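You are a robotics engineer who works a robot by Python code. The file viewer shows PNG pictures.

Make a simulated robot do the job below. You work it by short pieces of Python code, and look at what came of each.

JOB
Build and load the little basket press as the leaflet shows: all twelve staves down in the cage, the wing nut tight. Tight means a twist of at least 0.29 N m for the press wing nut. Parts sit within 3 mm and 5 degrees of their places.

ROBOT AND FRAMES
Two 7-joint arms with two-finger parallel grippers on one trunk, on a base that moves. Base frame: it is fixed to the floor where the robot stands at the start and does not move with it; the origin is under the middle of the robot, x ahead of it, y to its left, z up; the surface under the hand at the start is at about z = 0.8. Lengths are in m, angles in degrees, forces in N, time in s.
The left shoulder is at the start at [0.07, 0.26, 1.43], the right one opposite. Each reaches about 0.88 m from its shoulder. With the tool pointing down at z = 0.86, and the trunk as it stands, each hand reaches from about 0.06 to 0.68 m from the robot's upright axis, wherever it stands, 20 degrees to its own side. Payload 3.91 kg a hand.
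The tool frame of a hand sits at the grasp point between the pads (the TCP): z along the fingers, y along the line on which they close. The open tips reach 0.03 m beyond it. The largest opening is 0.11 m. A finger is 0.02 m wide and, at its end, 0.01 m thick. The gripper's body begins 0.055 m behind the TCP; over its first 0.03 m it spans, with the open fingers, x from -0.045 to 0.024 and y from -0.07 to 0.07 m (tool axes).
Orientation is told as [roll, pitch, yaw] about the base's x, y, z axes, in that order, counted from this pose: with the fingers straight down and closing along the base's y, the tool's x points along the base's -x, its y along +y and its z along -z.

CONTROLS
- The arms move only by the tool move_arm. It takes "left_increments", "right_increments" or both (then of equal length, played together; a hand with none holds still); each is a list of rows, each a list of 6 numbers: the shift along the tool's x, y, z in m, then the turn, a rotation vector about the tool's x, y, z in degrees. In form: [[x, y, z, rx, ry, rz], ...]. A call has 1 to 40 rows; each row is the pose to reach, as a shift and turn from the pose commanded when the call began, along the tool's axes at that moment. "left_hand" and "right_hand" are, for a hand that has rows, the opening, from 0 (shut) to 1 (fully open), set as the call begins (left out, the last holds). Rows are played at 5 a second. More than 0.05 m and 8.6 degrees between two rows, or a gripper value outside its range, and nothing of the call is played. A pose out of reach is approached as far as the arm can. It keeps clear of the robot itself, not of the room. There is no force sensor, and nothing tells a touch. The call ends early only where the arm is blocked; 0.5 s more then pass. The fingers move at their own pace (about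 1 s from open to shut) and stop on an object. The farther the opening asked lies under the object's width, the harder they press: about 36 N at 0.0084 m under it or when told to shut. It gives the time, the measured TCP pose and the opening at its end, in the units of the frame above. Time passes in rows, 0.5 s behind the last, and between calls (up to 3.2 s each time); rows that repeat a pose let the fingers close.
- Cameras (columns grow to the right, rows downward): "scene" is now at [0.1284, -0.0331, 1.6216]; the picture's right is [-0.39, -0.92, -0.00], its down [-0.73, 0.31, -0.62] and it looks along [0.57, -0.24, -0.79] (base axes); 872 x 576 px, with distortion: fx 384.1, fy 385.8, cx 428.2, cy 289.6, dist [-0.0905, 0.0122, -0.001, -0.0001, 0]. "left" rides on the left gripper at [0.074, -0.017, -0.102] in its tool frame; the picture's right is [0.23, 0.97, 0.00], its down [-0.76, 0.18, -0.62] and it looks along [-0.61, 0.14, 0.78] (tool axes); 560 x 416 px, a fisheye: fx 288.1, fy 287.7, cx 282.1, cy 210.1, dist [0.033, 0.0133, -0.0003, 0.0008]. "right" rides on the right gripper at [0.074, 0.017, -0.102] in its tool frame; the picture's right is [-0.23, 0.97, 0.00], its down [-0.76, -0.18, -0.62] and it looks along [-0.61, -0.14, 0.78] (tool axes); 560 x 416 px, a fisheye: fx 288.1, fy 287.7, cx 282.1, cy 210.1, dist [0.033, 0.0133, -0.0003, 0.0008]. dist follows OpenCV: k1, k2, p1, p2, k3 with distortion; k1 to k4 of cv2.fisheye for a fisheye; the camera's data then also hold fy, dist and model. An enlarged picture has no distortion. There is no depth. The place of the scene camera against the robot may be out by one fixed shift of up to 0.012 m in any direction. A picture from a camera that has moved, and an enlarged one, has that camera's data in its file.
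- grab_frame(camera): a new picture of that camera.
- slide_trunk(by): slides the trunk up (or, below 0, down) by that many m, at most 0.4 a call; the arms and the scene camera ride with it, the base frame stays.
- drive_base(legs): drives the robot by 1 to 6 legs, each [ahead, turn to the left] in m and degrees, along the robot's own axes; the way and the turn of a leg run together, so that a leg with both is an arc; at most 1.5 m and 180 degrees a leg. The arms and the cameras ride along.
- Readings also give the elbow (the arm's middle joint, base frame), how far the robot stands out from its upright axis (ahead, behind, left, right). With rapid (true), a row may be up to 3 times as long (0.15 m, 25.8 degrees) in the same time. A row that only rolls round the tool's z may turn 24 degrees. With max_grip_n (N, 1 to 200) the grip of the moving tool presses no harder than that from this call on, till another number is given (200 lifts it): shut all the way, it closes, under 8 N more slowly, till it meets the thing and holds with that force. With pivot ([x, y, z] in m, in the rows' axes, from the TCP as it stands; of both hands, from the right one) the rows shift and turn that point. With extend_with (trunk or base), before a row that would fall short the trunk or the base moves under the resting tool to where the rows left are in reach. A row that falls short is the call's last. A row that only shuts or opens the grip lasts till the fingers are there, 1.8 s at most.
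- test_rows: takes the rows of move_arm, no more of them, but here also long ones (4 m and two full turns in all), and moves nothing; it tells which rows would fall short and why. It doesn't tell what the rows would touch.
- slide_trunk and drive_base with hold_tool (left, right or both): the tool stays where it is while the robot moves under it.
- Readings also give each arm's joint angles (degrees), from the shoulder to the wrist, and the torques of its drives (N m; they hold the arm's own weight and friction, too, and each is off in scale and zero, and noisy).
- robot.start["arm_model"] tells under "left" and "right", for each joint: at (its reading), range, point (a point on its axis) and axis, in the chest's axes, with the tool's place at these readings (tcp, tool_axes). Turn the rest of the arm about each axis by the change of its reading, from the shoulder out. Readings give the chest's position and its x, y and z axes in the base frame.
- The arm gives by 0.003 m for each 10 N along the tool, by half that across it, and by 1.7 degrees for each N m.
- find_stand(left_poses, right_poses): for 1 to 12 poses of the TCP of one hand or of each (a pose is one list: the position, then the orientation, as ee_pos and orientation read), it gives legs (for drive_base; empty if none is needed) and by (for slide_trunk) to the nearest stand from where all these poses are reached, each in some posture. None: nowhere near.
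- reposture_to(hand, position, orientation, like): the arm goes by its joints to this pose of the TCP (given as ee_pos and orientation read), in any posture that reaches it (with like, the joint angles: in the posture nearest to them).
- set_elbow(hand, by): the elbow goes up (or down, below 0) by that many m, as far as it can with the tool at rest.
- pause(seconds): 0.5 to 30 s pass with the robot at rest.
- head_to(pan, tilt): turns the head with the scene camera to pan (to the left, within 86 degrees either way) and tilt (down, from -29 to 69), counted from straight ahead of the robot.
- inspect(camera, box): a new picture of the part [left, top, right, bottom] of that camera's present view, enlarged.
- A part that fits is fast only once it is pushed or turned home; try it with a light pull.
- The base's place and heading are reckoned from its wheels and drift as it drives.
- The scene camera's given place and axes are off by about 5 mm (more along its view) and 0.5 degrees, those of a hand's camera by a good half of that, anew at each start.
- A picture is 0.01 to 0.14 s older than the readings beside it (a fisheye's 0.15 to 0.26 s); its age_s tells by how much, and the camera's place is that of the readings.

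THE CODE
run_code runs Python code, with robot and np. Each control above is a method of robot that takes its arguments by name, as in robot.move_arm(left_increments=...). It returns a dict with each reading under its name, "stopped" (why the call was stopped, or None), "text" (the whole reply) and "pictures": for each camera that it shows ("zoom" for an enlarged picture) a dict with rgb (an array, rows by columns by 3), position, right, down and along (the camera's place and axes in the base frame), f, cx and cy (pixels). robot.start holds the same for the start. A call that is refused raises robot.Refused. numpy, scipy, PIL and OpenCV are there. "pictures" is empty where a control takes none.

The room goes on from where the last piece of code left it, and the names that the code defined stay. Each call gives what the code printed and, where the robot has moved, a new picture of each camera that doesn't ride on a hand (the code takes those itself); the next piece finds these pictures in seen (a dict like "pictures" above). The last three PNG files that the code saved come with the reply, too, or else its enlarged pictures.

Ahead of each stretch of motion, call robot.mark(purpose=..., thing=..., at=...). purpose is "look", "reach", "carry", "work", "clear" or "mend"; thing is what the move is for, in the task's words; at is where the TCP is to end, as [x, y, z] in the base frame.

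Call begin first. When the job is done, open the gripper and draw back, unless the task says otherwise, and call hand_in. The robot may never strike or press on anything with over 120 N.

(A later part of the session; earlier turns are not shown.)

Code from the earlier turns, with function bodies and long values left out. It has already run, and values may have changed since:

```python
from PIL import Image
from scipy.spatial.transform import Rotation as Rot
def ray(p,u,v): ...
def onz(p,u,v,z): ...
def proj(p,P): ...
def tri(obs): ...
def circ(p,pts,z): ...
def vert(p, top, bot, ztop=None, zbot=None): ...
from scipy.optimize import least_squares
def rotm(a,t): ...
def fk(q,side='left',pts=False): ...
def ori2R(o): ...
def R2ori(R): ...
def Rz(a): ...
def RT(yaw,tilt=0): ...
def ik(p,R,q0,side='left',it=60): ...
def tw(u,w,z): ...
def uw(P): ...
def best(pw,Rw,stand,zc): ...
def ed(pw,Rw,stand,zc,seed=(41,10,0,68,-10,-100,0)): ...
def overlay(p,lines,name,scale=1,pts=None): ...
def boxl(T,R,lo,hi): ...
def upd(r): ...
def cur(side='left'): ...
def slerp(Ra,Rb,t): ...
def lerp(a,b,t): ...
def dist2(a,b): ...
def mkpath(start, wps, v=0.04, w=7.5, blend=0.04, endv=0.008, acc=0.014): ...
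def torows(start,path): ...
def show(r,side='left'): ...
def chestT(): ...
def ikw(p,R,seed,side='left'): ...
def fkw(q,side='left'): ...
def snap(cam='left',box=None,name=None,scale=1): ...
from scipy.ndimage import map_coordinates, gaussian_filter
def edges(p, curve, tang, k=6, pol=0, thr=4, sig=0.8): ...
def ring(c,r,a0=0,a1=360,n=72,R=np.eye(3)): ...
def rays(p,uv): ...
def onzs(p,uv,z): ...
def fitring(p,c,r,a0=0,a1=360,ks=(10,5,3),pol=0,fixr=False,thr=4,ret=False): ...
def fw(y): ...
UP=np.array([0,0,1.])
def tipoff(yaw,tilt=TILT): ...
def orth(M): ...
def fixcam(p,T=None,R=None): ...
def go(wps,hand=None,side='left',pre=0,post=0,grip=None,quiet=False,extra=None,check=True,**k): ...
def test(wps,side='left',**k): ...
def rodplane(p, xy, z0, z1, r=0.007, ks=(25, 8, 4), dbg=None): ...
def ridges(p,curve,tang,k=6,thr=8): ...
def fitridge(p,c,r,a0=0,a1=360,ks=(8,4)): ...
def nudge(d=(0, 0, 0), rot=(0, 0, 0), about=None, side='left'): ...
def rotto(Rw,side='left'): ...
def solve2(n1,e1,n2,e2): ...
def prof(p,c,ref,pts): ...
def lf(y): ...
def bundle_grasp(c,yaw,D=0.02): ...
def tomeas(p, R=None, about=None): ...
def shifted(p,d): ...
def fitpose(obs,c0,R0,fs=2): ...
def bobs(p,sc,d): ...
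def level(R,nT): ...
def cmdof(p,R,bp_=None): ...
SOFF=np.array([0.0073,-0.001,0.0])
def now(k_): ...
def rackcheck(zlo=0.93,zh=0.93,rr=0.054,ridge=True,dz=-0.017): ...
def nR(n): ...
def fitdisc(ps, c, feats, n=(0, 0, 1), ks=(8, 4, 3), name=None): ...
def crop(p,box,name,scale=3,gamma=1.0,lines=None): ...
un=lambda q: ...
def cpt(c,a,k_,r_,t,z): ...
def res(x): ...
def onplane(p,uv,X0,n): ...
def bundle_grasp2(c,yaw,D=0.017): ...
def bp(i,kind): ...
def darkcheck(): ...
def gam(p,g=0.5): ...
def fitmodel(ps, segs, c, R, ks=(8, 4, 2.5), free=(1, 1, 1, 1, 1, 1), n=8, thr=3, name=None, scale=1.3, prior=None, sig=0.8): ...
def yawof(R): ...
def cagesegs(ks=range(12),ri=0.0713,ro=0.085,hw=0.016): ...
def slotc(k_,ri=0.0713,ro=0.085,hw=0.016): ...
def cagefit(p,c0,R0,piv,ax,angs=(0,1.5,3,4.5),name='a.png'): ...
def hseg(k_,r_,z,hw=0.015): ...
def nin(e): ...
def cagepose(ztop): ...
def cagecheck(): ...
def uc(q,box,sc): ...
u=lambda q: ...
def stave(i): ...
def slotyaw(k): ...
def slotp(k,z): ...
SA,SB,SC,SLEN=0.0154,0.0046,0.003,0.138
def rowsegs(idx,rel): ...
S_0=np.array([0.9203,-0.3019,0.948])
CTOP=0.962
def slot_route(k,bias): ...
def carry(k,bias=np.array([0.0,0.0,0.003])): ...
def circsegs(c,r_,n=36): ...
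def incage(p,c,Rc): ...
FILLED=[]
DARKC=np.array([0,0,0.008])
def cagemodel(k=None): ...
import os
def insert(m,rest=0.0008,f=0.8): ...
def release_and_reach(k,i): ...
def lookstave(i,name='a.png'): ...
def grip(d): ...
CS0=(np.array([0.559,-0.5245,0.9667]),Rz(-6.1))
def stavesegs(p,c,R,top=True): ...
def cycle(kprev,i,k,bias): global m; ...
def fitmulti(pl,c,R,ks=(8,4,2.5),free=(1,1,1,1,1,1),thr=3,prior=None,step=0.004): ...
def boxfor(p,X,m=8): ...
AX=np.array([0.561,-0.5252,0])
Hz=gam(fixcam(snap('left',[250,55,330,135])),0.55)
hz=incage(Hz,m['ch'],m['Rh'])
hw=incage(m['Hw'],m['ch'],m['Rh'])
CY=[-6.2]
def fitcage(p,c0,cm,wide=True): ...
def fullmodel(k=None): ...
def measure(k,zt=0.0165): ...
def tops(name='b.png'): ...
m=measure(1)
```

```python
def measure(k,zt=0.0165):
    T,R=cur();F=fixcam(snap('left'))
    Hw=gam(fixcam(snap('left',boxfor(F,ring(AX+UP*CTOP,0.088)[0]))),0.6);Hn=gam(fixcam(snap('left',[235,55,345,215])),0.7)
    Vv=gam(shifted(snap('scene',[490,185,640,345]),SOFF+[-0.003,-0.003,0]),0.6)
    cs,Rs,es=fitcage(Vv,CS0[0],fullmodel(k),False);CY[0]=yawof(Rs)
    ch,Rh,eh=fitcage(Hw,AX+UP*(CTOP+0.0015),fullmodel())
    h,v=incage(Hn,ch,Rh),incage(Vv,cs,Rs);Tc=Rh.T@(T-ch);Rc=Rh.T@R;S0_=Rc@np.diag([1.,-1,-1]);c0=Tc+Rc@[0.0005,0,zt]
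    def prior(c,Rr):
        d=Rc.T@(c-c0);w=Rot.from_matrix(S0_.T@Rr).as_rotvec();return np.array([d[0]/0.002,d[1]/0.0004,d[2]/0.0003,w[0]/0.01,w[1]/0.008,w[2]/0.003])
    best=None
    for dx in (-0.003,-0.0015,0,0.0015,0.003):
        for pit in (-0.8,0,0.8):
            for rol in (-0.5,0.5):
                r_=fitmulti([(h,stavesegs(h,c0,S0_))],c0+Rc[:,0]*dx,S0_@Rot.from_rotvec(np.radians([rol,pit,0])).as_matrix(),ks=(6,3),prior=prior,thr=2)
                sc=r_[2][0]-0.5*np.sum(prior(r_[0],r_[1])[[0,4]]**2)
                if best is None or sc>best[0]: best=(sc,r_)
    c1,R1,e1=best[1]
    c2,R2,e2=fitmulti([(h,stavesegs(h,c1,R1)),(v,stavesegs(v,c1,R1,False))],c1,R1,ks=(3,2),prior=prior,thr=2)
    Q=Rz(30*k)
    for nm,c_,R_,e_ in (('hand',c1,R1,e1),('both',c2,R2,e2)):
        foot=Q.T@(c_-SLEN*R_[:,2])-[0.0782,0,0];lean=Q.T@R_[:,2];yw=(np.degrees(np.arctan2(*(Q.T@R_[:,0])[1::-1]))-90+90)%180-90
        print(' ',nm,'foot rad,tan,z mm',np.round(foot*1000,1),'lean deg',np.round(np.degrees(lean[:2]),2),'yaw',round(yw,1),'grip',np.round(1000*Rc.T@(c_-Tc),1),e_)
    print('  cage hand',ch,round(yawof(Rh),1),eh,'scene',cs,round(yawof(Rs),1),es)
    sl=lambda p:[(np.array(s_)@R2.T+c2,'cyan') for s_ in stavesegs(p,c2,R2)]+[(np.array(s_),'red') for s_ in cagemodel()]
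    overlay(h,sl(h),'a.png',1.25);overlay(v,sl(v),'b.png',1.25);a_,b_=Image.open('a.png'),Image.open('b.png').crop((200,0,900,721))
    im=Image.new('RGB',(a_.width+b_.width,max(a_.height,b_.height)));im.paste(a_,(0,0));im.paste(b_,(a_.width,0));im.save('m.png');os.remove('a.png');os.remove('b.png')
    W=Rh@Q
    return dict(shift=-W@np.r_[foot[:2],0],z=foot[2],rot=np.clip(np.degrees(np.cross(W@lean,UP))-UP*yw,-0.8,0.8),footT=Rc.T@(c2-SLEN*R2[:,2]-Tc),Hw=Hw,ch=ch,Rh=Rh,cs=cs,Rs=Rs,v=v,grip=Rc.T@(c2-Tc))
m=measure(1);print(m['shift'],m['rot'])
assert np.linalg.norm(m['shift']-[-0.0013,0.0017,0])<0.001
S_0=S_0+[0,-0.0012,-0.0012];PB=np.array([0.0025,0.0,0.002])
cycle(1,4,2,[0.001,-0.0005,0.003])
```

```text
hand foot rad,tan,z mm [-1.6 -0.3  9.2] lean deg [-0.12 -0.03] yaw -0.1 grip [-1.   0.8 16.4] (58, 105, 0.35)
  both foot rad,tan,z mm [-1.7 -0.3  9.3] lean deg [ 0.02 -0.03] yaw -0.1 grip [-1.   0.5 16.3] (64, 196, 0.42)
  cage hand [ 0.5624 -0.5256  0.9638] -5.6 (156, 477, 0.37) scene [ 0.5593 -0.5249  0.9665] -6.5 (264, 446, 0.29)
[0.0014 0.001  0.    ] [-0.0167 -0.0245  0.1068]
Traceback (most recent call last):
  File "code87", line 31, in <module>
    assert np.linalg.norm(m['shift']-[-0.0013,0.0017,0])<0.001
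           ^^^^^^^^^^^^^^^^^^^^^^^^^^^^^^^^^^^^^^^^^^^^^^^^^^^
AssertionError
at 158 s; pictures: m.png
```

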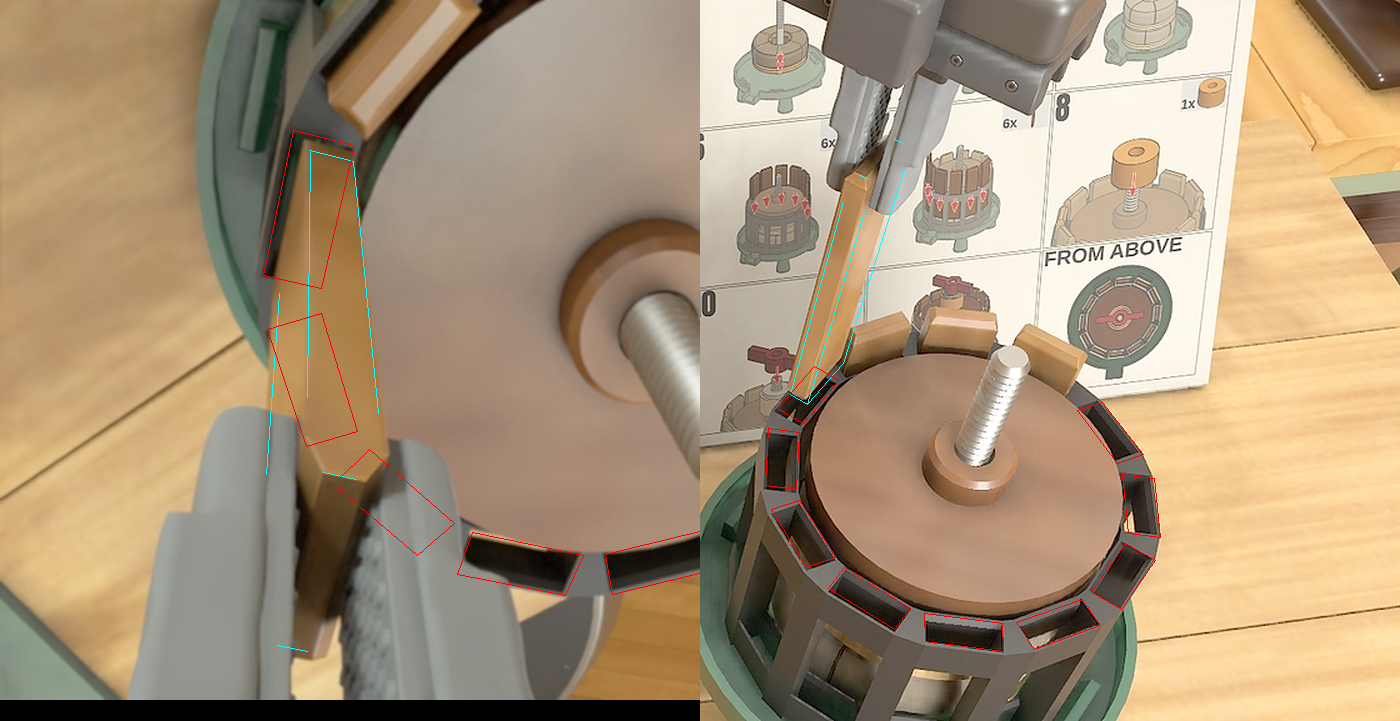

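```python
SA,SB=0.0152,0.00485
def footscore(p,im,foot,Rs):
    # foot: bottom centre; Rs columns: x toward the camera side, y, z up
    zb=SC;sy=np.sign((Rs.T@(np.array(p['position'])-foot))[1]);sc=0
    for A_,B_,w in (((SA,-SB*.8,zb),(SA,SB*.8,zb),2),((SA,sy*SB,zb),(-SA*.6,sy*SB,zb),1),((SA,-sy*SB,zb+0.001),(SA,-sy*SB,zb+0.022),1)):
        X=(np.array(A_)+np.outer(np.linspace(0,1,12),np.array(B_)-np.array(A_)))@Rs.T+foot;q=proj(p,X);t=q[-1]-q[0];t/=np.linalg.norm(t);n=np.array([t[1],-t[0]])
        if n@(proj(p,foot+Rs@[SA*.5,0,0.03])[0]-q.mean(0))<0: n=-n
        f=lambda d:map_coordinates(im,[(q+n*d)[:,1],(q+n*d)[:,0]],order=1,mode='nearest')
        sc+=w*np.clip(f(2.5)-f(-2.5),-40,90).mean()
    return sc
def measure(k,zt=0.0165):
    T,R=cur();F=fixcam(snap('left'))
    Hw=gam(fixcam(snap('left',boxfor(F,ring(AX+UP*CTOP,0.088)[0]))),0.6);Hn=gam(fixcam(snap('left',[240,55,330,145])),0.6)
    Vv=gam(shifted(snap('scene',[490,185,640,345]),SOFF+[-0.003,-0.003,0]),0.6)
    cs,Rs,es=fitcage(Vv,CS0[0],fullmodel(k),False);CY[0]=yawof(Rs)
    ch,Rh,eh=fitcage(Hw,AX+UP*(CTOP+0.0015),fullmodel())
    h,v=incage(Hn,ch,Rh),incage(Vv,cs,Rs);Tc=Rh.T@(T-ch);Rc=Rh.T@R;S0_=Rc@np.diag([1.,-1,-1])
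    a=np.asarray(h['rgb']);im=gaussian_filter(a[...,0]-0.6*a[...,2],1.0);f0=Tc+Rc@[0,0,zt+SLEN]
    g=[(footscore(h,im,f0+Rc@[x,y,0],S0_),x,y) for x in np.arange(-0.006,0.0061,0.0005) for y in np.arange(-0.005,0.0051,0.0005)];_,x0,y0=max(g)
    g=[(footscore(h,im,f0+Rc@[x0+x,y0+y,0],S0_),x0+x,y0+y) for x in np.arange(-0.0005,0.00051,0.0001) for y in np.arange(-0.0005,0.00051,0.0001)];sc,x0,y0=max(g)
    fo=f0+Rc@[x0,y0,0];top=Tc+Rc@[0.6*x0,0,zt];ax=(top-fo)/np.linalg.norm(top-fo);R2=nR(ax)@nR(S0_[:,2]).T@S0_
    Q=Rz(30*k);foot=Q.T@fo-[0.0782,0,0];lean=Q.T@ax;yw=(np.degrees(np.arctan2(*(Q.T@R2[:,0])[1::-1])))%180-90
    print('  foot rad,tan,z mm',np.round(foot*1000,1),'lean',np.round(np.degrees(lean[:2]),2),'yaw',round(yw,1),'foot in tool',np.round([x0*1000,y0*1000],1),'score',round(sc))
    print('  cage hand',ch,round(yawof(Rh),1),eh,'scene',cs,round(yawof(Rs),1),es)
    c2=fo+SLEN*ax
    sl=lambda p:[(np.array(s_)@R2.T+c2,'cyan') for s_ in stavesegs(p,c2,R2,False)]+[(np.array(s_),'red') for s_ in cagemodel()]
    overlay(h,sl(h),'a.png',1.25);overlay(v,sl(v),'b.png',1.25);a_,b_=Image.open('a.png'),Image.open('b.png').crop((200,0,900,721))
    im=Image.new('RGB',(a_.width+b_.width,max(a_.height,b_.height)));im.paste(a_,(0,0));im.paste(b_,(a_.width,0));im.save('m.png');os.remove('a.png');os.remove('b.png')
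    W=Rh@Q
    return dict(shift=-W@np.r_[foot[:2],0],z=foot[2],rot=np.clip(np.degrees(np.cross(W@lean,UP))-UP*yw,-0.8,0.8),footT=Rc.T@(fo-Tc),Hw=Hw,ch=ch,Rh=Rh,cs=cs,Rs=Rs,v=v)
m=measure(1);print(m['shift'],m['rot'])
```

```text
foot rad,tan,z mm [-0.1 -2.3  9.2] lean [-0.43  0.27] yaw -0.1 foot in tool [ 0.4 -0.8] score 185
  cage hand [ 0.5624 -0.5256  0.9637] -5.6 (161, 477, 0.35) scene [ 0.5593 -0.5249  0.9665] -6.4 (264, 446, 0.28)
[-0.0009  0.0022  0.    ] [0.065  0.5035 0.1336]
at 158 s; pictures: m.png
```

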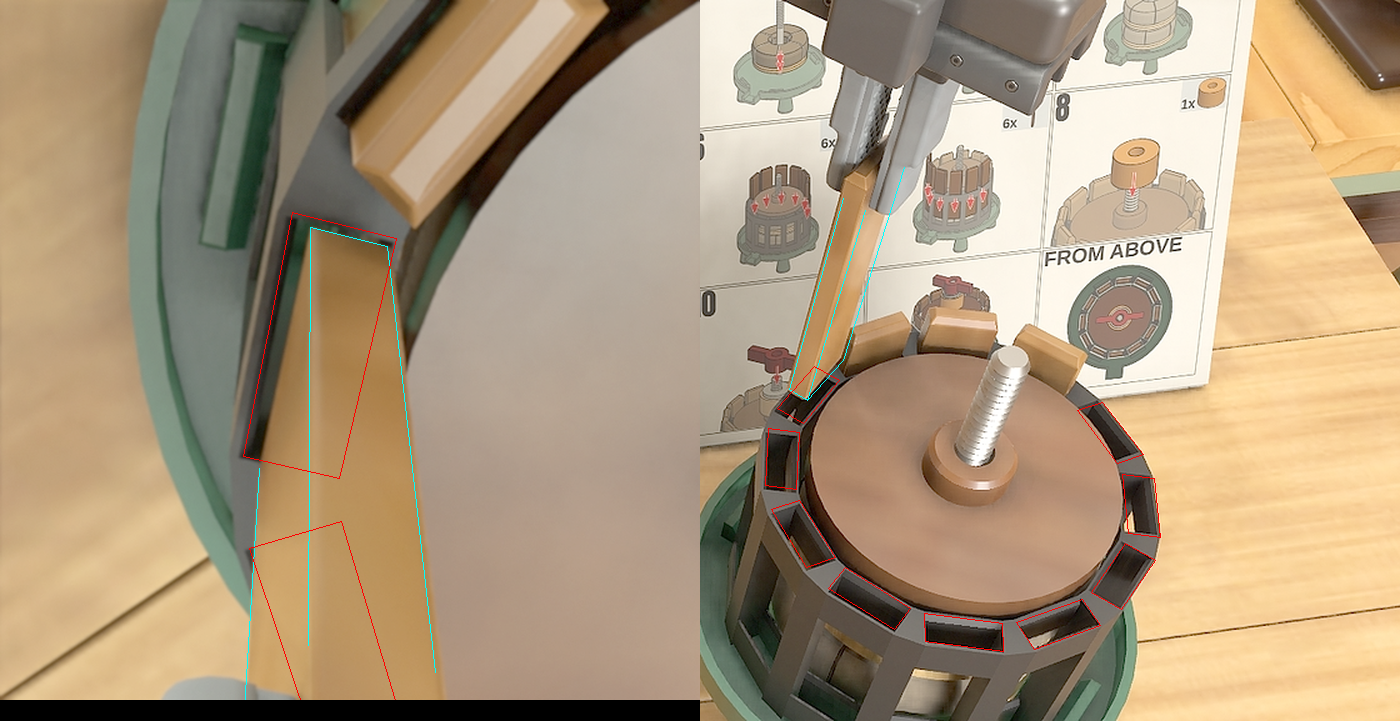

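```python
m['shift']=m['shift']*1.15
S_0=S_0+[0,-0.0012,-0.0012];PB=np.array([0.0025,0.0,0.002])
cycle(1,4,2,[0.001,-0.0005,0.003])
```

```text
t 159.9 stopped None pos [0.6336, -0.4917, 1.0064] ori [0.6, 0.2, 114.3] w 0.0089 q [92.9, 21.3, -122.1, 78.1, -59.4, 8.9, -30.1] tq [19.75, 0.08, 4.05, -1.37, -0.86, 0.04, 0.21] elb [0.7056, -0.291, 1.3856] chest z 1.3808
   meas-cmd mm [ 2.  -0.4  4.3] deg [-0.38  0.26  0.04]
stave 5 [ 0.974  -0.1448  0.9464] from plan [ 0.4 -1.  -0.4] tool error mm [ 3.2  0.2 -2.3] (103, 192, 0.41) meas-cmd [-0.3 -1.2  3.9]
cage (head camera) [ 0.5592 -0.5246  0.9667] -6.2 (248, 446, 0.28)
width 0.0088
t 169.7 stopped None pos [0.6083, -0.4627, 1.1279] ori [-0.2, 0.0, 144.2] w 0.0088 q [105.8, 25.4, -115.8, 94.8, -70.2, 12.8, 9.7] tq [20.2, -0.53, 5.26, -3.01, 0.02, -0.32, 0.23] elb [0.7168, -0.2632, 1.4662] chest z 1.3807
   meas-cmd mm [ 2.1 -1.1  3.4] deg [0.26 0.08 0.05]
  foot rad,tan,z mm [ 1.2  0.4 12.7] lean [-0.45 -0.02] yaw 0.1 foot in tool [-0.1 -0.6] score 208
  cage hand [ 0.5627 -0.5262  0.9607] -5.9 (163, 446, 0.36) scene [ 0.5593 -0.5247  0.9666] -6.3 (253, 415, 0.3)
shift [-0.0004 -0.0012  0.    ] rot [-0.374   0.2492 -0.0959]
at 170 s; pictures: scene, c.png, t.png, m.png
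```

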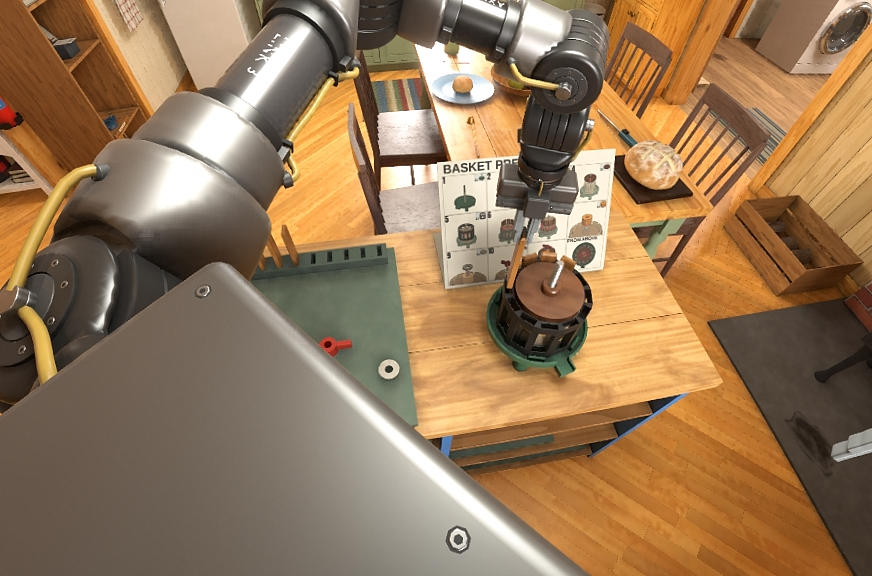

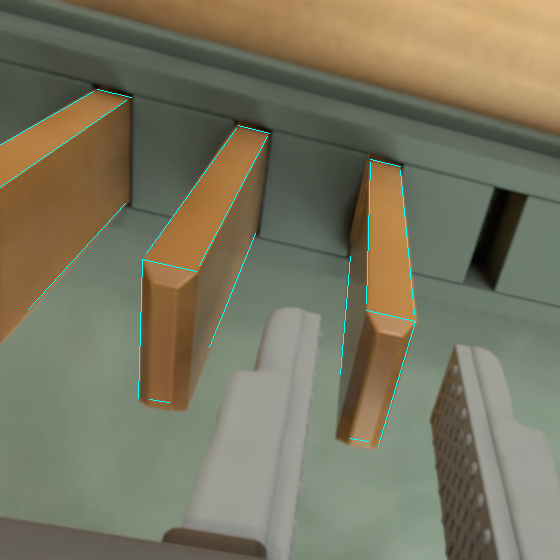

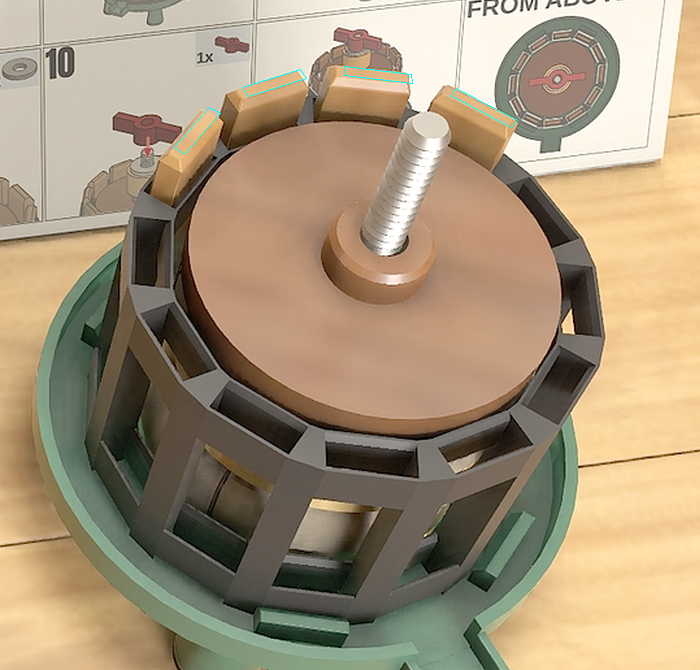

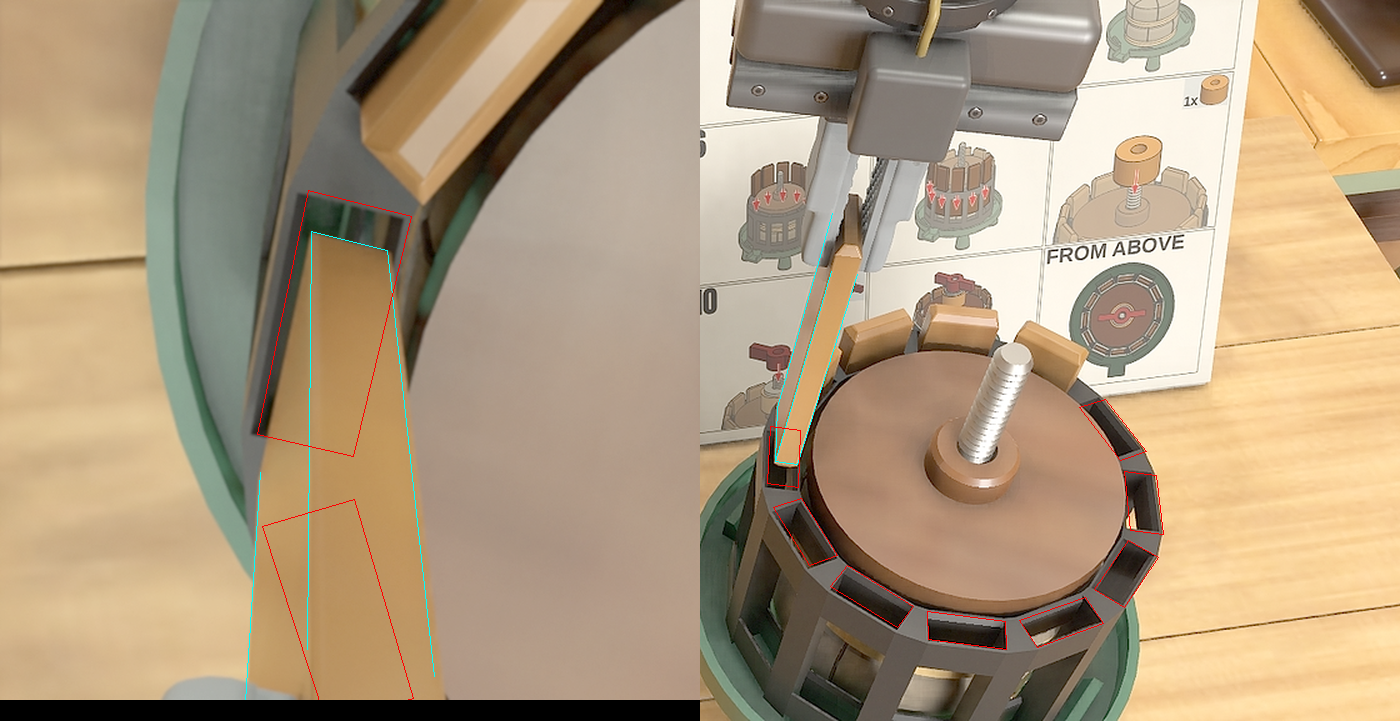

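```python
def slotrefine(h,k):
    a=np.asarray(h['rgb']);lum=gaussian_filter(a.mean(2),1.0);org=gaussian_filter(a[...,0]-a[...,2],1.5)>32
    q4=slotc(k);cen=np.mean(q4,0);PT=[]
    for i in range(4):
        X=q4[i]+np.outer(np.linspace(0.06,0.94,16),q4[(i+1)%4]-q4[i]);PT.append(X)
    def sc(d):
        s=0
        for X in PT:
            q=proj(h,X+d);t=q[-1]-q[0];t/=np.linalg.norm(t);n=np.array([t[1],-t[0]])
            if n@(proj(h,cen+d)[0]-q.mean(0))<0: n=-n
            f=lambda im,e,o=1:map_coordinates(im,[(q+n*e)[:,1],(q+n*e)[:,0]],order=o,mode='nearest')
            ok=(f(org.astype(float),3)<0.1)&(f(org.astype(float),-3)<0.1);s+=(np.clip(f(lum,-2.5)-f(lum,2.5),-25,35)*ok).sum()
        return s
    Q=Rz(30*k);g=[(sc(Q@[x,y,0]),x,y) for x in np.arange(-0.0012,0.00121,0.0002) for y in np.arange(-0.002,0.00201,0.0002)];s,x,y=max(g);return Q@[x,y,0],s
def fitcage(p,c0,cm,wide=True):
    best=None;fz=0 if wide else 1
    for dx,dy in ([(0,0),(0.003,0),(-0.003,0),(0,0.003),(0,-0.003)] if wide else [(0,0)]):
        r_=fitmulti([(p,cm)],np.array(c0)+[dx,dy,0],Rz(CY[0]),ks=(7,4),free=(1,1,fz,0,0,0),step=0.006)
        if best is None or r_[2][0]>best[2][0]: best=r_
    c=best[0];best=None
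    for dy in (-1.2,-0.6,0,0.6,1.2):
        r_=fitmulti([(p,cm)],c,Rz(CY[0]+dy),ks=(3,2),free=(1,1,fz,0,0,1))
        if best is None or r_[2][0]>best[2][0]: best=r_
    return best
def measure(k,zt=0.0165):
    T,R=cur();F=fixcam(snap('left'))
    Hw=gam(fixcam(snap('left',boxfor(F,ring(AX+UP*CTOP,0.088)[0]))),0.6);Hn=gam(fixcam(snap('left',[240,55,330,145])),0.6)
    Vv=gam(shifted(snap('scene',[490,185,640,345]),SOFF+[-0.003,-0.003,0]),0.6)
    ch,Rh,eh=fitcage(Hw,AX+UP*0.9632,fullmodel())
    dd,ss=slotrefine(incage(Hn,ch,Rh),k);ch=ch+Rh@dd
    cs,Rs=CS0
    h,v=incage(Hn,ch,Rh),incage(Vv,cs,Rs);Tc=Rh.T@(T-ch);Rc=Rh.T@R;S0_=Rc@np.diag([1.,-1,-1])
    a=np.asarray(h['rgb']);im=gaussian_filter(a[...,0]-0.6*a[...,2],1.0);f0=Tc+Rc@[0,0,zt+SLEN]
    g=[(footscore(h,im,f0+Rc@[x,y,0],S0_),x,y) for x in np.arange(-0.006,0.0061,0.0005) for y in np.arange(-0.005,0.0051,0.0005)];_,x0,y0=max(g)
    g=[(footscore(h,im,f0+Rc@[x0+x,y0+y,0],S0_),x0+x,y0+y) for x in np.arange(-0.0005,0.00051,0.0001) for y in np.arange(-0.0005,0.00051,0.0001)];sc,x0,y0=max(g)
    fo=f0+Rc@[x0,y0,0];top=Tc+Rc@[0.6*x0,0,zt];ax=(top-fo)/np.linalg.norm(top-fo);R2=nR(ax)@nR(S0_[:,2]).T@S0_
    Q=Rz(30*k);foot=Q.T@fo-[0.0782,0,0];lean=Q.T@ax;yw=(np.degrees(np.arctan2(*(Q.T@R2[:,0])[1::-1])))%180-90
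    print('  foot rad,tan,z mm',np.round(foot*1000,1),'lean',np.round(np.degrees(lean[:2]),2),'yaw',round(yw,1),'foot in tool',np.round([x0*1000,y0*1000],1),'score',round(sc))
    print('  cage hand',ch,round(yawof(Rh),1),eh,'slot refine',np.round(Q.T@dd*1000,1),round(ss))
    c2=fo+SLEN*ax
    sl=lambda p:[(np.array(s_)@R2.T+c2,'cyan') for s_ in stavesegs(p,c2,R2,False)]+[(np.array(s_),'red') for s_ in cagesegs([k])]
    overlay(h,sl(h),'a.png',1.25);overlay(v,sl(v),'b.png',1.25);a_,b_=Image.open('a.png'),Image.open('b.png').crop((200,0,900,721))
    im=Image.new('RGB',(a_.width+b_.width,max(a_.height,b_.height)));im.paste(a_,(0,0));im.paste(b_,(a_.width,0));im.save('m.png');os.remove('a.png');os.remove('b.png')
    W=Rh@Q
    return dict(shift=-W@np.r_[foot[:2],0],z=foot[2],rot=np.clip(np.degrees(np.cross(W@lean,UP))-UP*yw,-0.8,0.8),footT=Rc.T@(fo-Tc),Hw=Hw,ch=ch,Rh=Rh,cs=cs,Rs=Rs,v=v)
CS0=(np.array([0.5592,-0.5247,0.9666]),Rz(-6.2));CY[0]=-6.1
def tops(name='b.png'):
    Vv=gam(shifted(snap('scene',[490,225,630,365]),SOFF+[-0.003,-0.003,0]),0.6)
    cs,Rs,es=fitcage(Vv,CS0[0],fullmodel(),False);v=incage(Vv,cs,Rs);L=[]
    for k in FILLED:
        Q=Rz(30*k+90);c=0.0782*fw(30*k)+UP*0.0228
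        L.append((np.array([(SA-.0025,SB-.0025,0),(-SA+.0025,SB-.0025,0),(-SA+.0025,-SB+.0025,0),(SA-.0025,-SB+.0025,0),(SA-.0025,SB-.0025,0)])@Q.T+c,'cyan'))
    overlay(v,L,name,1.3);Image.open(name).crop((130,80,830,750)).save(name);print('cage (head camera)',cs,round(yawof(Rs),1),es)
m=measure(2);print(m['shift'],m['rot'])
```

```text
foot rad,tan,z mm [-0.2  0.5 10.2] lean [-0.45 -0.02] yaw 0.0 foot in tool [-0.1 -0.6] score 209
  cage hand [ 0.5636 -0.5253  0.9632] -5.8 (126, 446, 0.38) slot refine [ 0.  -0.2  0. ] 1050
[ 0.0005 -0.0002  0.    ] [-0.374   0.2492 -0.0155]
at 170 s; pictures: m.png
```

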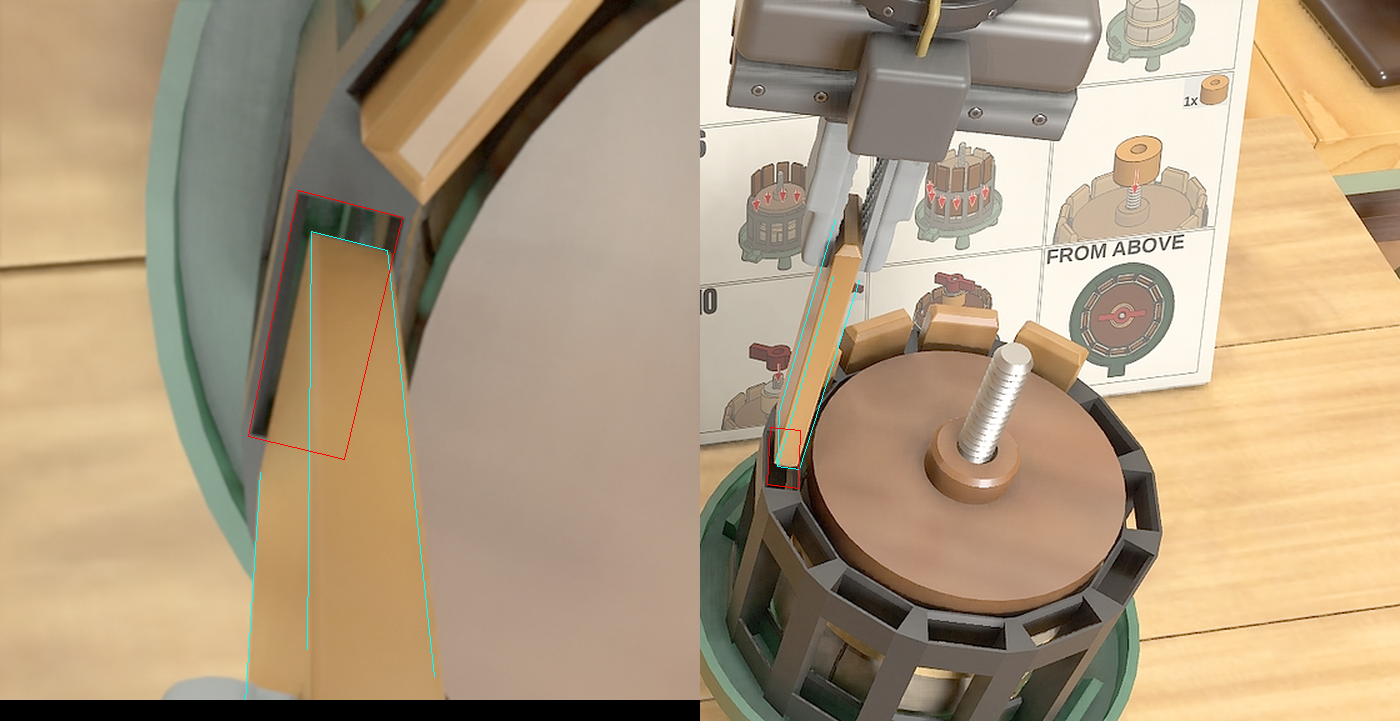

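```python
PB=np.array([0.0014,-0.0002,0.003]);AX=np.array([0.5618,-0.5253,0])
cycle(2,5,3,[0.0015,-0.0008,0.003])
```

```text
t 171.9 stopped None pos [0.6085, -0.4621, 1.0045] ori [0.2, -0.3, 144.2] w 0.0088 q [92.1, 23.4, -119.8, 87.5, -61.0, 3.3, 5.8] tq [20.73, -0.42, 5.69, -2.23, 0.0, -0.47, 0.3] elb [0.7119, -0.2818, 1.3778] chest z 1.3842
   meas-cmd mm [ 1.3 -1.1  3.4] deg [0.41 0.36 0.06]
stave 6 [ 0.9865 -0.1052  0.9475] from plan [-0.5 -1.2  0.7] tool error mm [-1.4 -1.6  0.9] (103, 192, 0.4) meas-cmd [2.4 0.2 2.8]
cage (head camera) [ 0.5592 -0.5248  0.9666] -6.4 (243, 415, 0.3)
width 0.0087
t 182.3 stopped None pos [0.5703, -0.4449, 1.1298] ori [0.1, 0.1, 173.8] w 0.0087 q [106.7, 23.9, -115.6, 102.7, -68.5, 10.8, 48.4] tq [19.14, -1.43, 6.59, -1.99, 0.04, -0.4, 0.34] elb [0.7095, -0.2685, 1.4726] chest z 1.3834
   meas-cmd mm [1.6 1.9 5.3] deg [-0.01  0.11 -0.35]
  foot rad,tan,z mm [ 1.7 -0.2 12.1] lean [-0.15  0.2 ] yaw -0.1 foot in tool [ 0.6 -0.6] score 198
  cage hand [ 0.5625 -0.5241  0.9632] -6.1 (159, 415, 0.41) slot refine [1.2 0.  0. ] 695
shift [-0.0004 -0.0016  0.    ] rot [-0.1267  0.2146  0.1374]
at 182 s; pictures: scene, c.png, t.png, m.png
```

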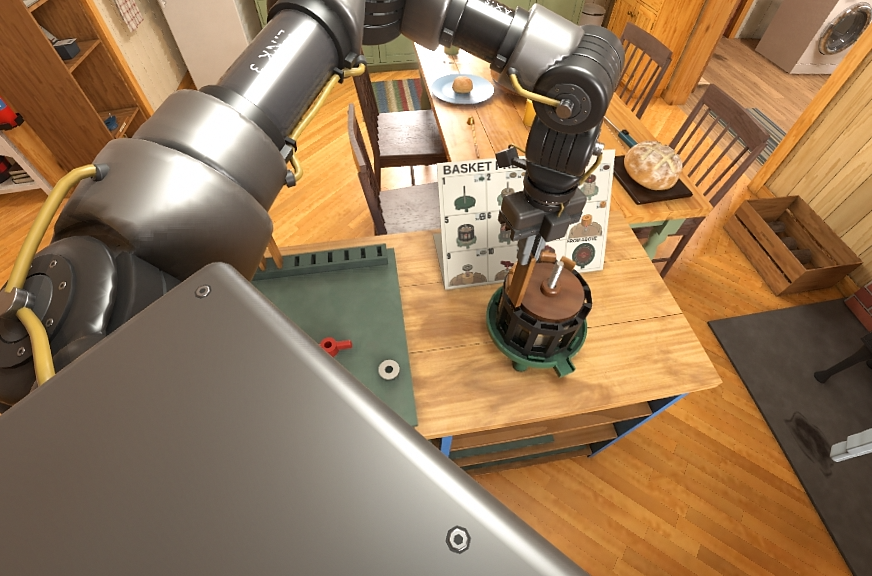

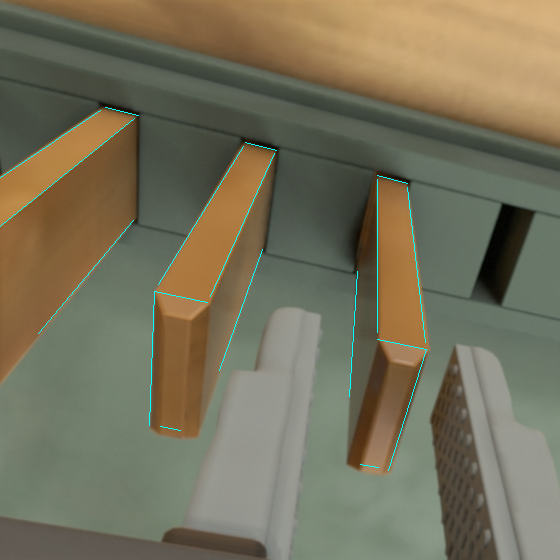

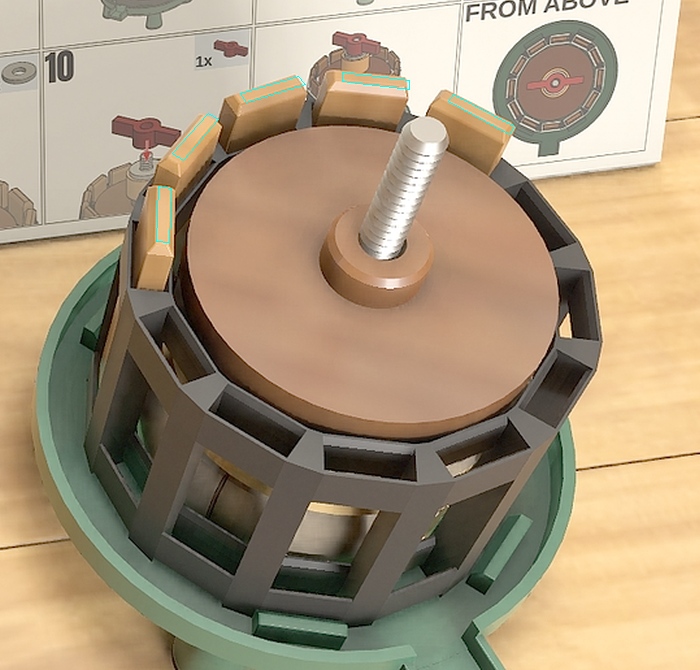

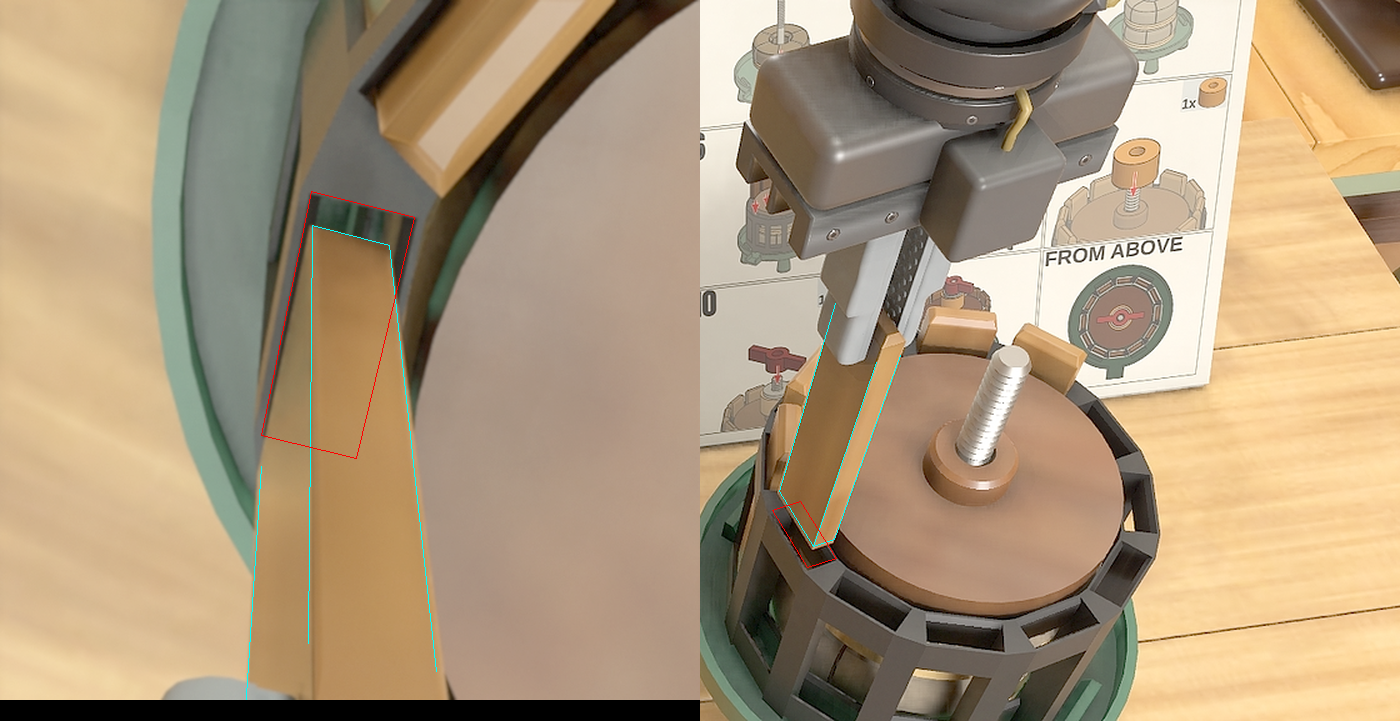

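```python
cycle(3,6,4,[0.0015,0.0005,0.004])
```

```text
t 184.6 stopped None pos [0.5678, -0.4474, 1.0048] ori [0.0, 0.2, 173.9] w 0.0087 q [93.1, 20.7, -121.3, 94.0, -59.7, 0.9, 43.7] tq [19.5, -0.31, 5.65, -1.12, 0.79, -0.41, 0.26] elb [0.7018, -0.2894, 1.3908] chest z 1.3841
   meas-cmd mm [-1.   0.7  5.6] deg [ 0.18 -0.17 -0.36]
stave 7 [ 1.0008 -0.0647  0.9487] from plan [ 0.5 -0.5  1.9] tool error mm [ 0.6 -0.6  2.8] (95, 192, 0.41) meas-cmd [ 1.3 -0.2  2.1]
cage (head camera) [ 0.5596 -0.5255  0.9669] -7.0 (215, 383, 0.24)
width 0.009
t 194.9 stopped None pos [0.5294, -0.4548, 1.1273] ori [0.1, 0.1, -156.2] w 0.009 q [105.4, 18.9, -113.3, 102.1, -69.3, 10.4, 83.1] tq [20.37, 0.87, 6.31, -1.99, -0.12, -0.38, 0.28] elb [0.6834, -0.2924, 1.4696] chest z 1.3832
   meas-cmd mm [ 0.7 -0.5  3.8] deg [ 0.05  0.07 -0.35]
  foot rad,tan,z mm [-2.1  2.   9.6] lean [-0.02 -0.07] yaw 0.1 foot in tool [-1.  -0.3] score 184
  cage hand [ 0.5611 -0.524   0.9632] -6.3 (154, 383, 0.28) slot refine [1.2 0.2 0. ] 1129
shift [0.001  0.0027 0.    ] rot [ 0.0042 -0.0704 -0.1407]
at 195 s; pictures: scene, c.png, t.png, m.png
```

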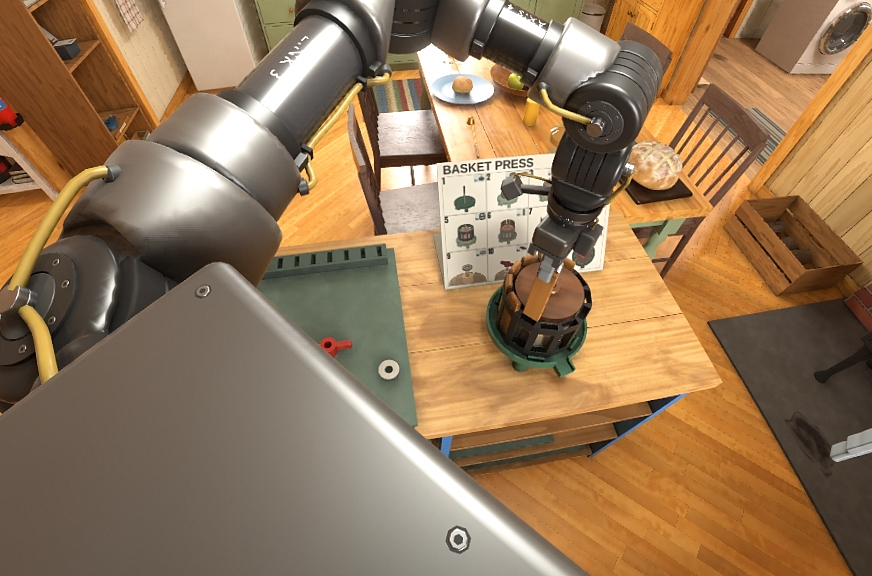

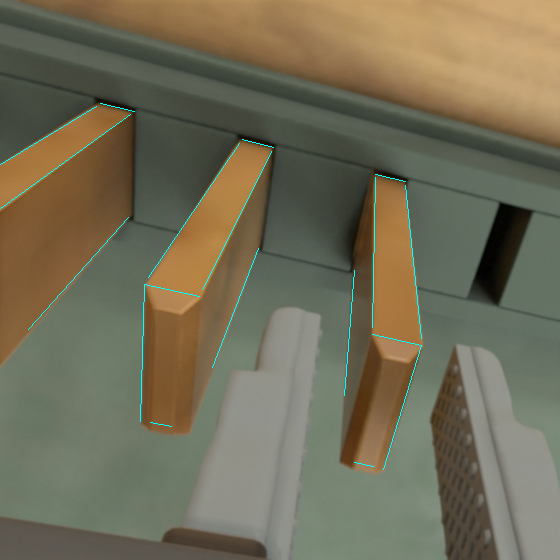

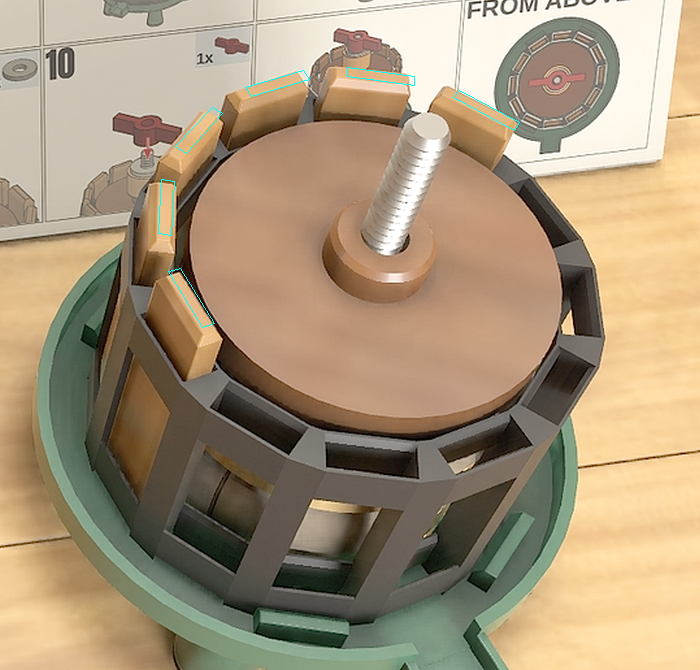

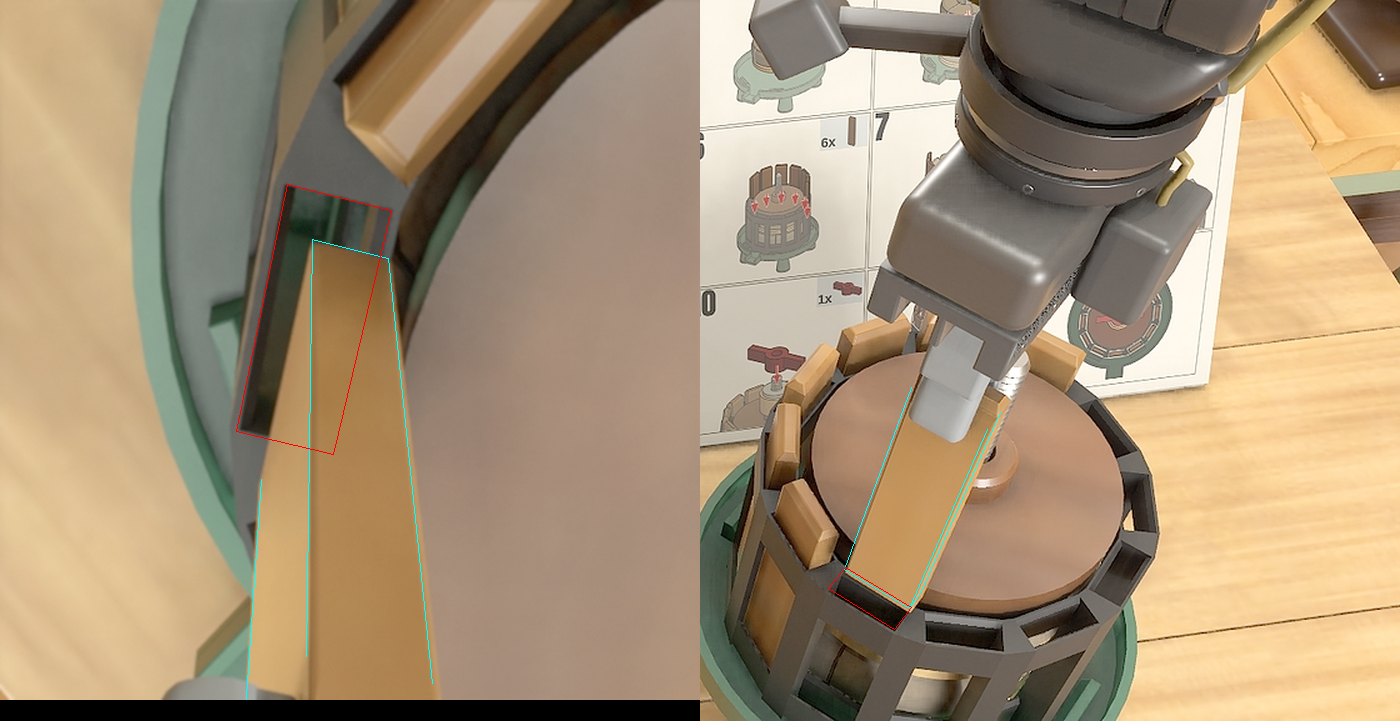

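```python
def insert(m,rest=0.0018,f=0.8):
    a=nudge(m['shift']-UP*max(0.0,m['z']-0.006),np.array(m['rot'])*f,m['footT']);z=min(m['z'],0.006)
    go([(a[0],a[1],0.004,0.0015),(a[0]-UP*(z+0.008),a[1],0.006,0.003),(a[0]-UP*(z+0.114-rest),a[1],0.022)],endv=0.004)
cycle(4,7,5,[0.001,-0.001,0.0035])
```

```text
t 197.2 stopped None pos [0.5314, -0.4536, 1.0053] ori [0.4, -0.1, -156.0] w 0.009 q [92.0, 17.1, -118.8, 95.1, -61.7, -0.8, 78.4] tq [18.61, -0.79, 5.76, -0.24, -0.25, 0.34, 0.26] elb [0.6795, -0.3064, 1.3824] chest z 1.3849
   meas-cmd mm [ 1.8 -2.   3.6] deg [-0.31  0.18 -0.04]
stave 8 [ 1.0133 -0.0245  0.9474] from plan [-0.3 -0.3  0.6] tool error mm [-2.3  0.2  2.2] (96, 192, 0.35) meas-cmd [ 3.4 -0.6  1.4]
cage (head camera) [ 0.5598 -0.5258  0.9665] -7.0 (208, 352, 0.24)
width 0.0088
t 208.3 stopped None pos [0.4983, -0.4785, 1.1272] ori [-0.2, 0.2, -126.1] w 0.0088 q [104.1, 13.5, -111.5, 96.3, -70.6, 11.9, 113.2] tq [20.64, 0.7, 6.29, -2.87, 0.05, -0.4, 0.24] elb [0.6561, -0.3153, 1.4631] chest z 1.3832
   meas-cmd mm [ 0.6 -0.4  3.2] deg [ 0.38  0.24 -0.25]
  foot rad,tan,z mm [ 0.7 -0.7  9.5] lean [-0.53  0.2 ] yaw 0.0 foot in tool [ 0.  -0.8] score 228
  cage hand [ 0.5609 -0.5244  0.9632] -6.1 (112, 352, 0.32) slot refine [-0.8 -0.2  0. ] 867
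shift [ 0.0002 -0.001   0.    ] rot [-0.4751 -0.3121 -0.0066]
at 208 s; pictures: scene, c.png, t.png, m.png
```

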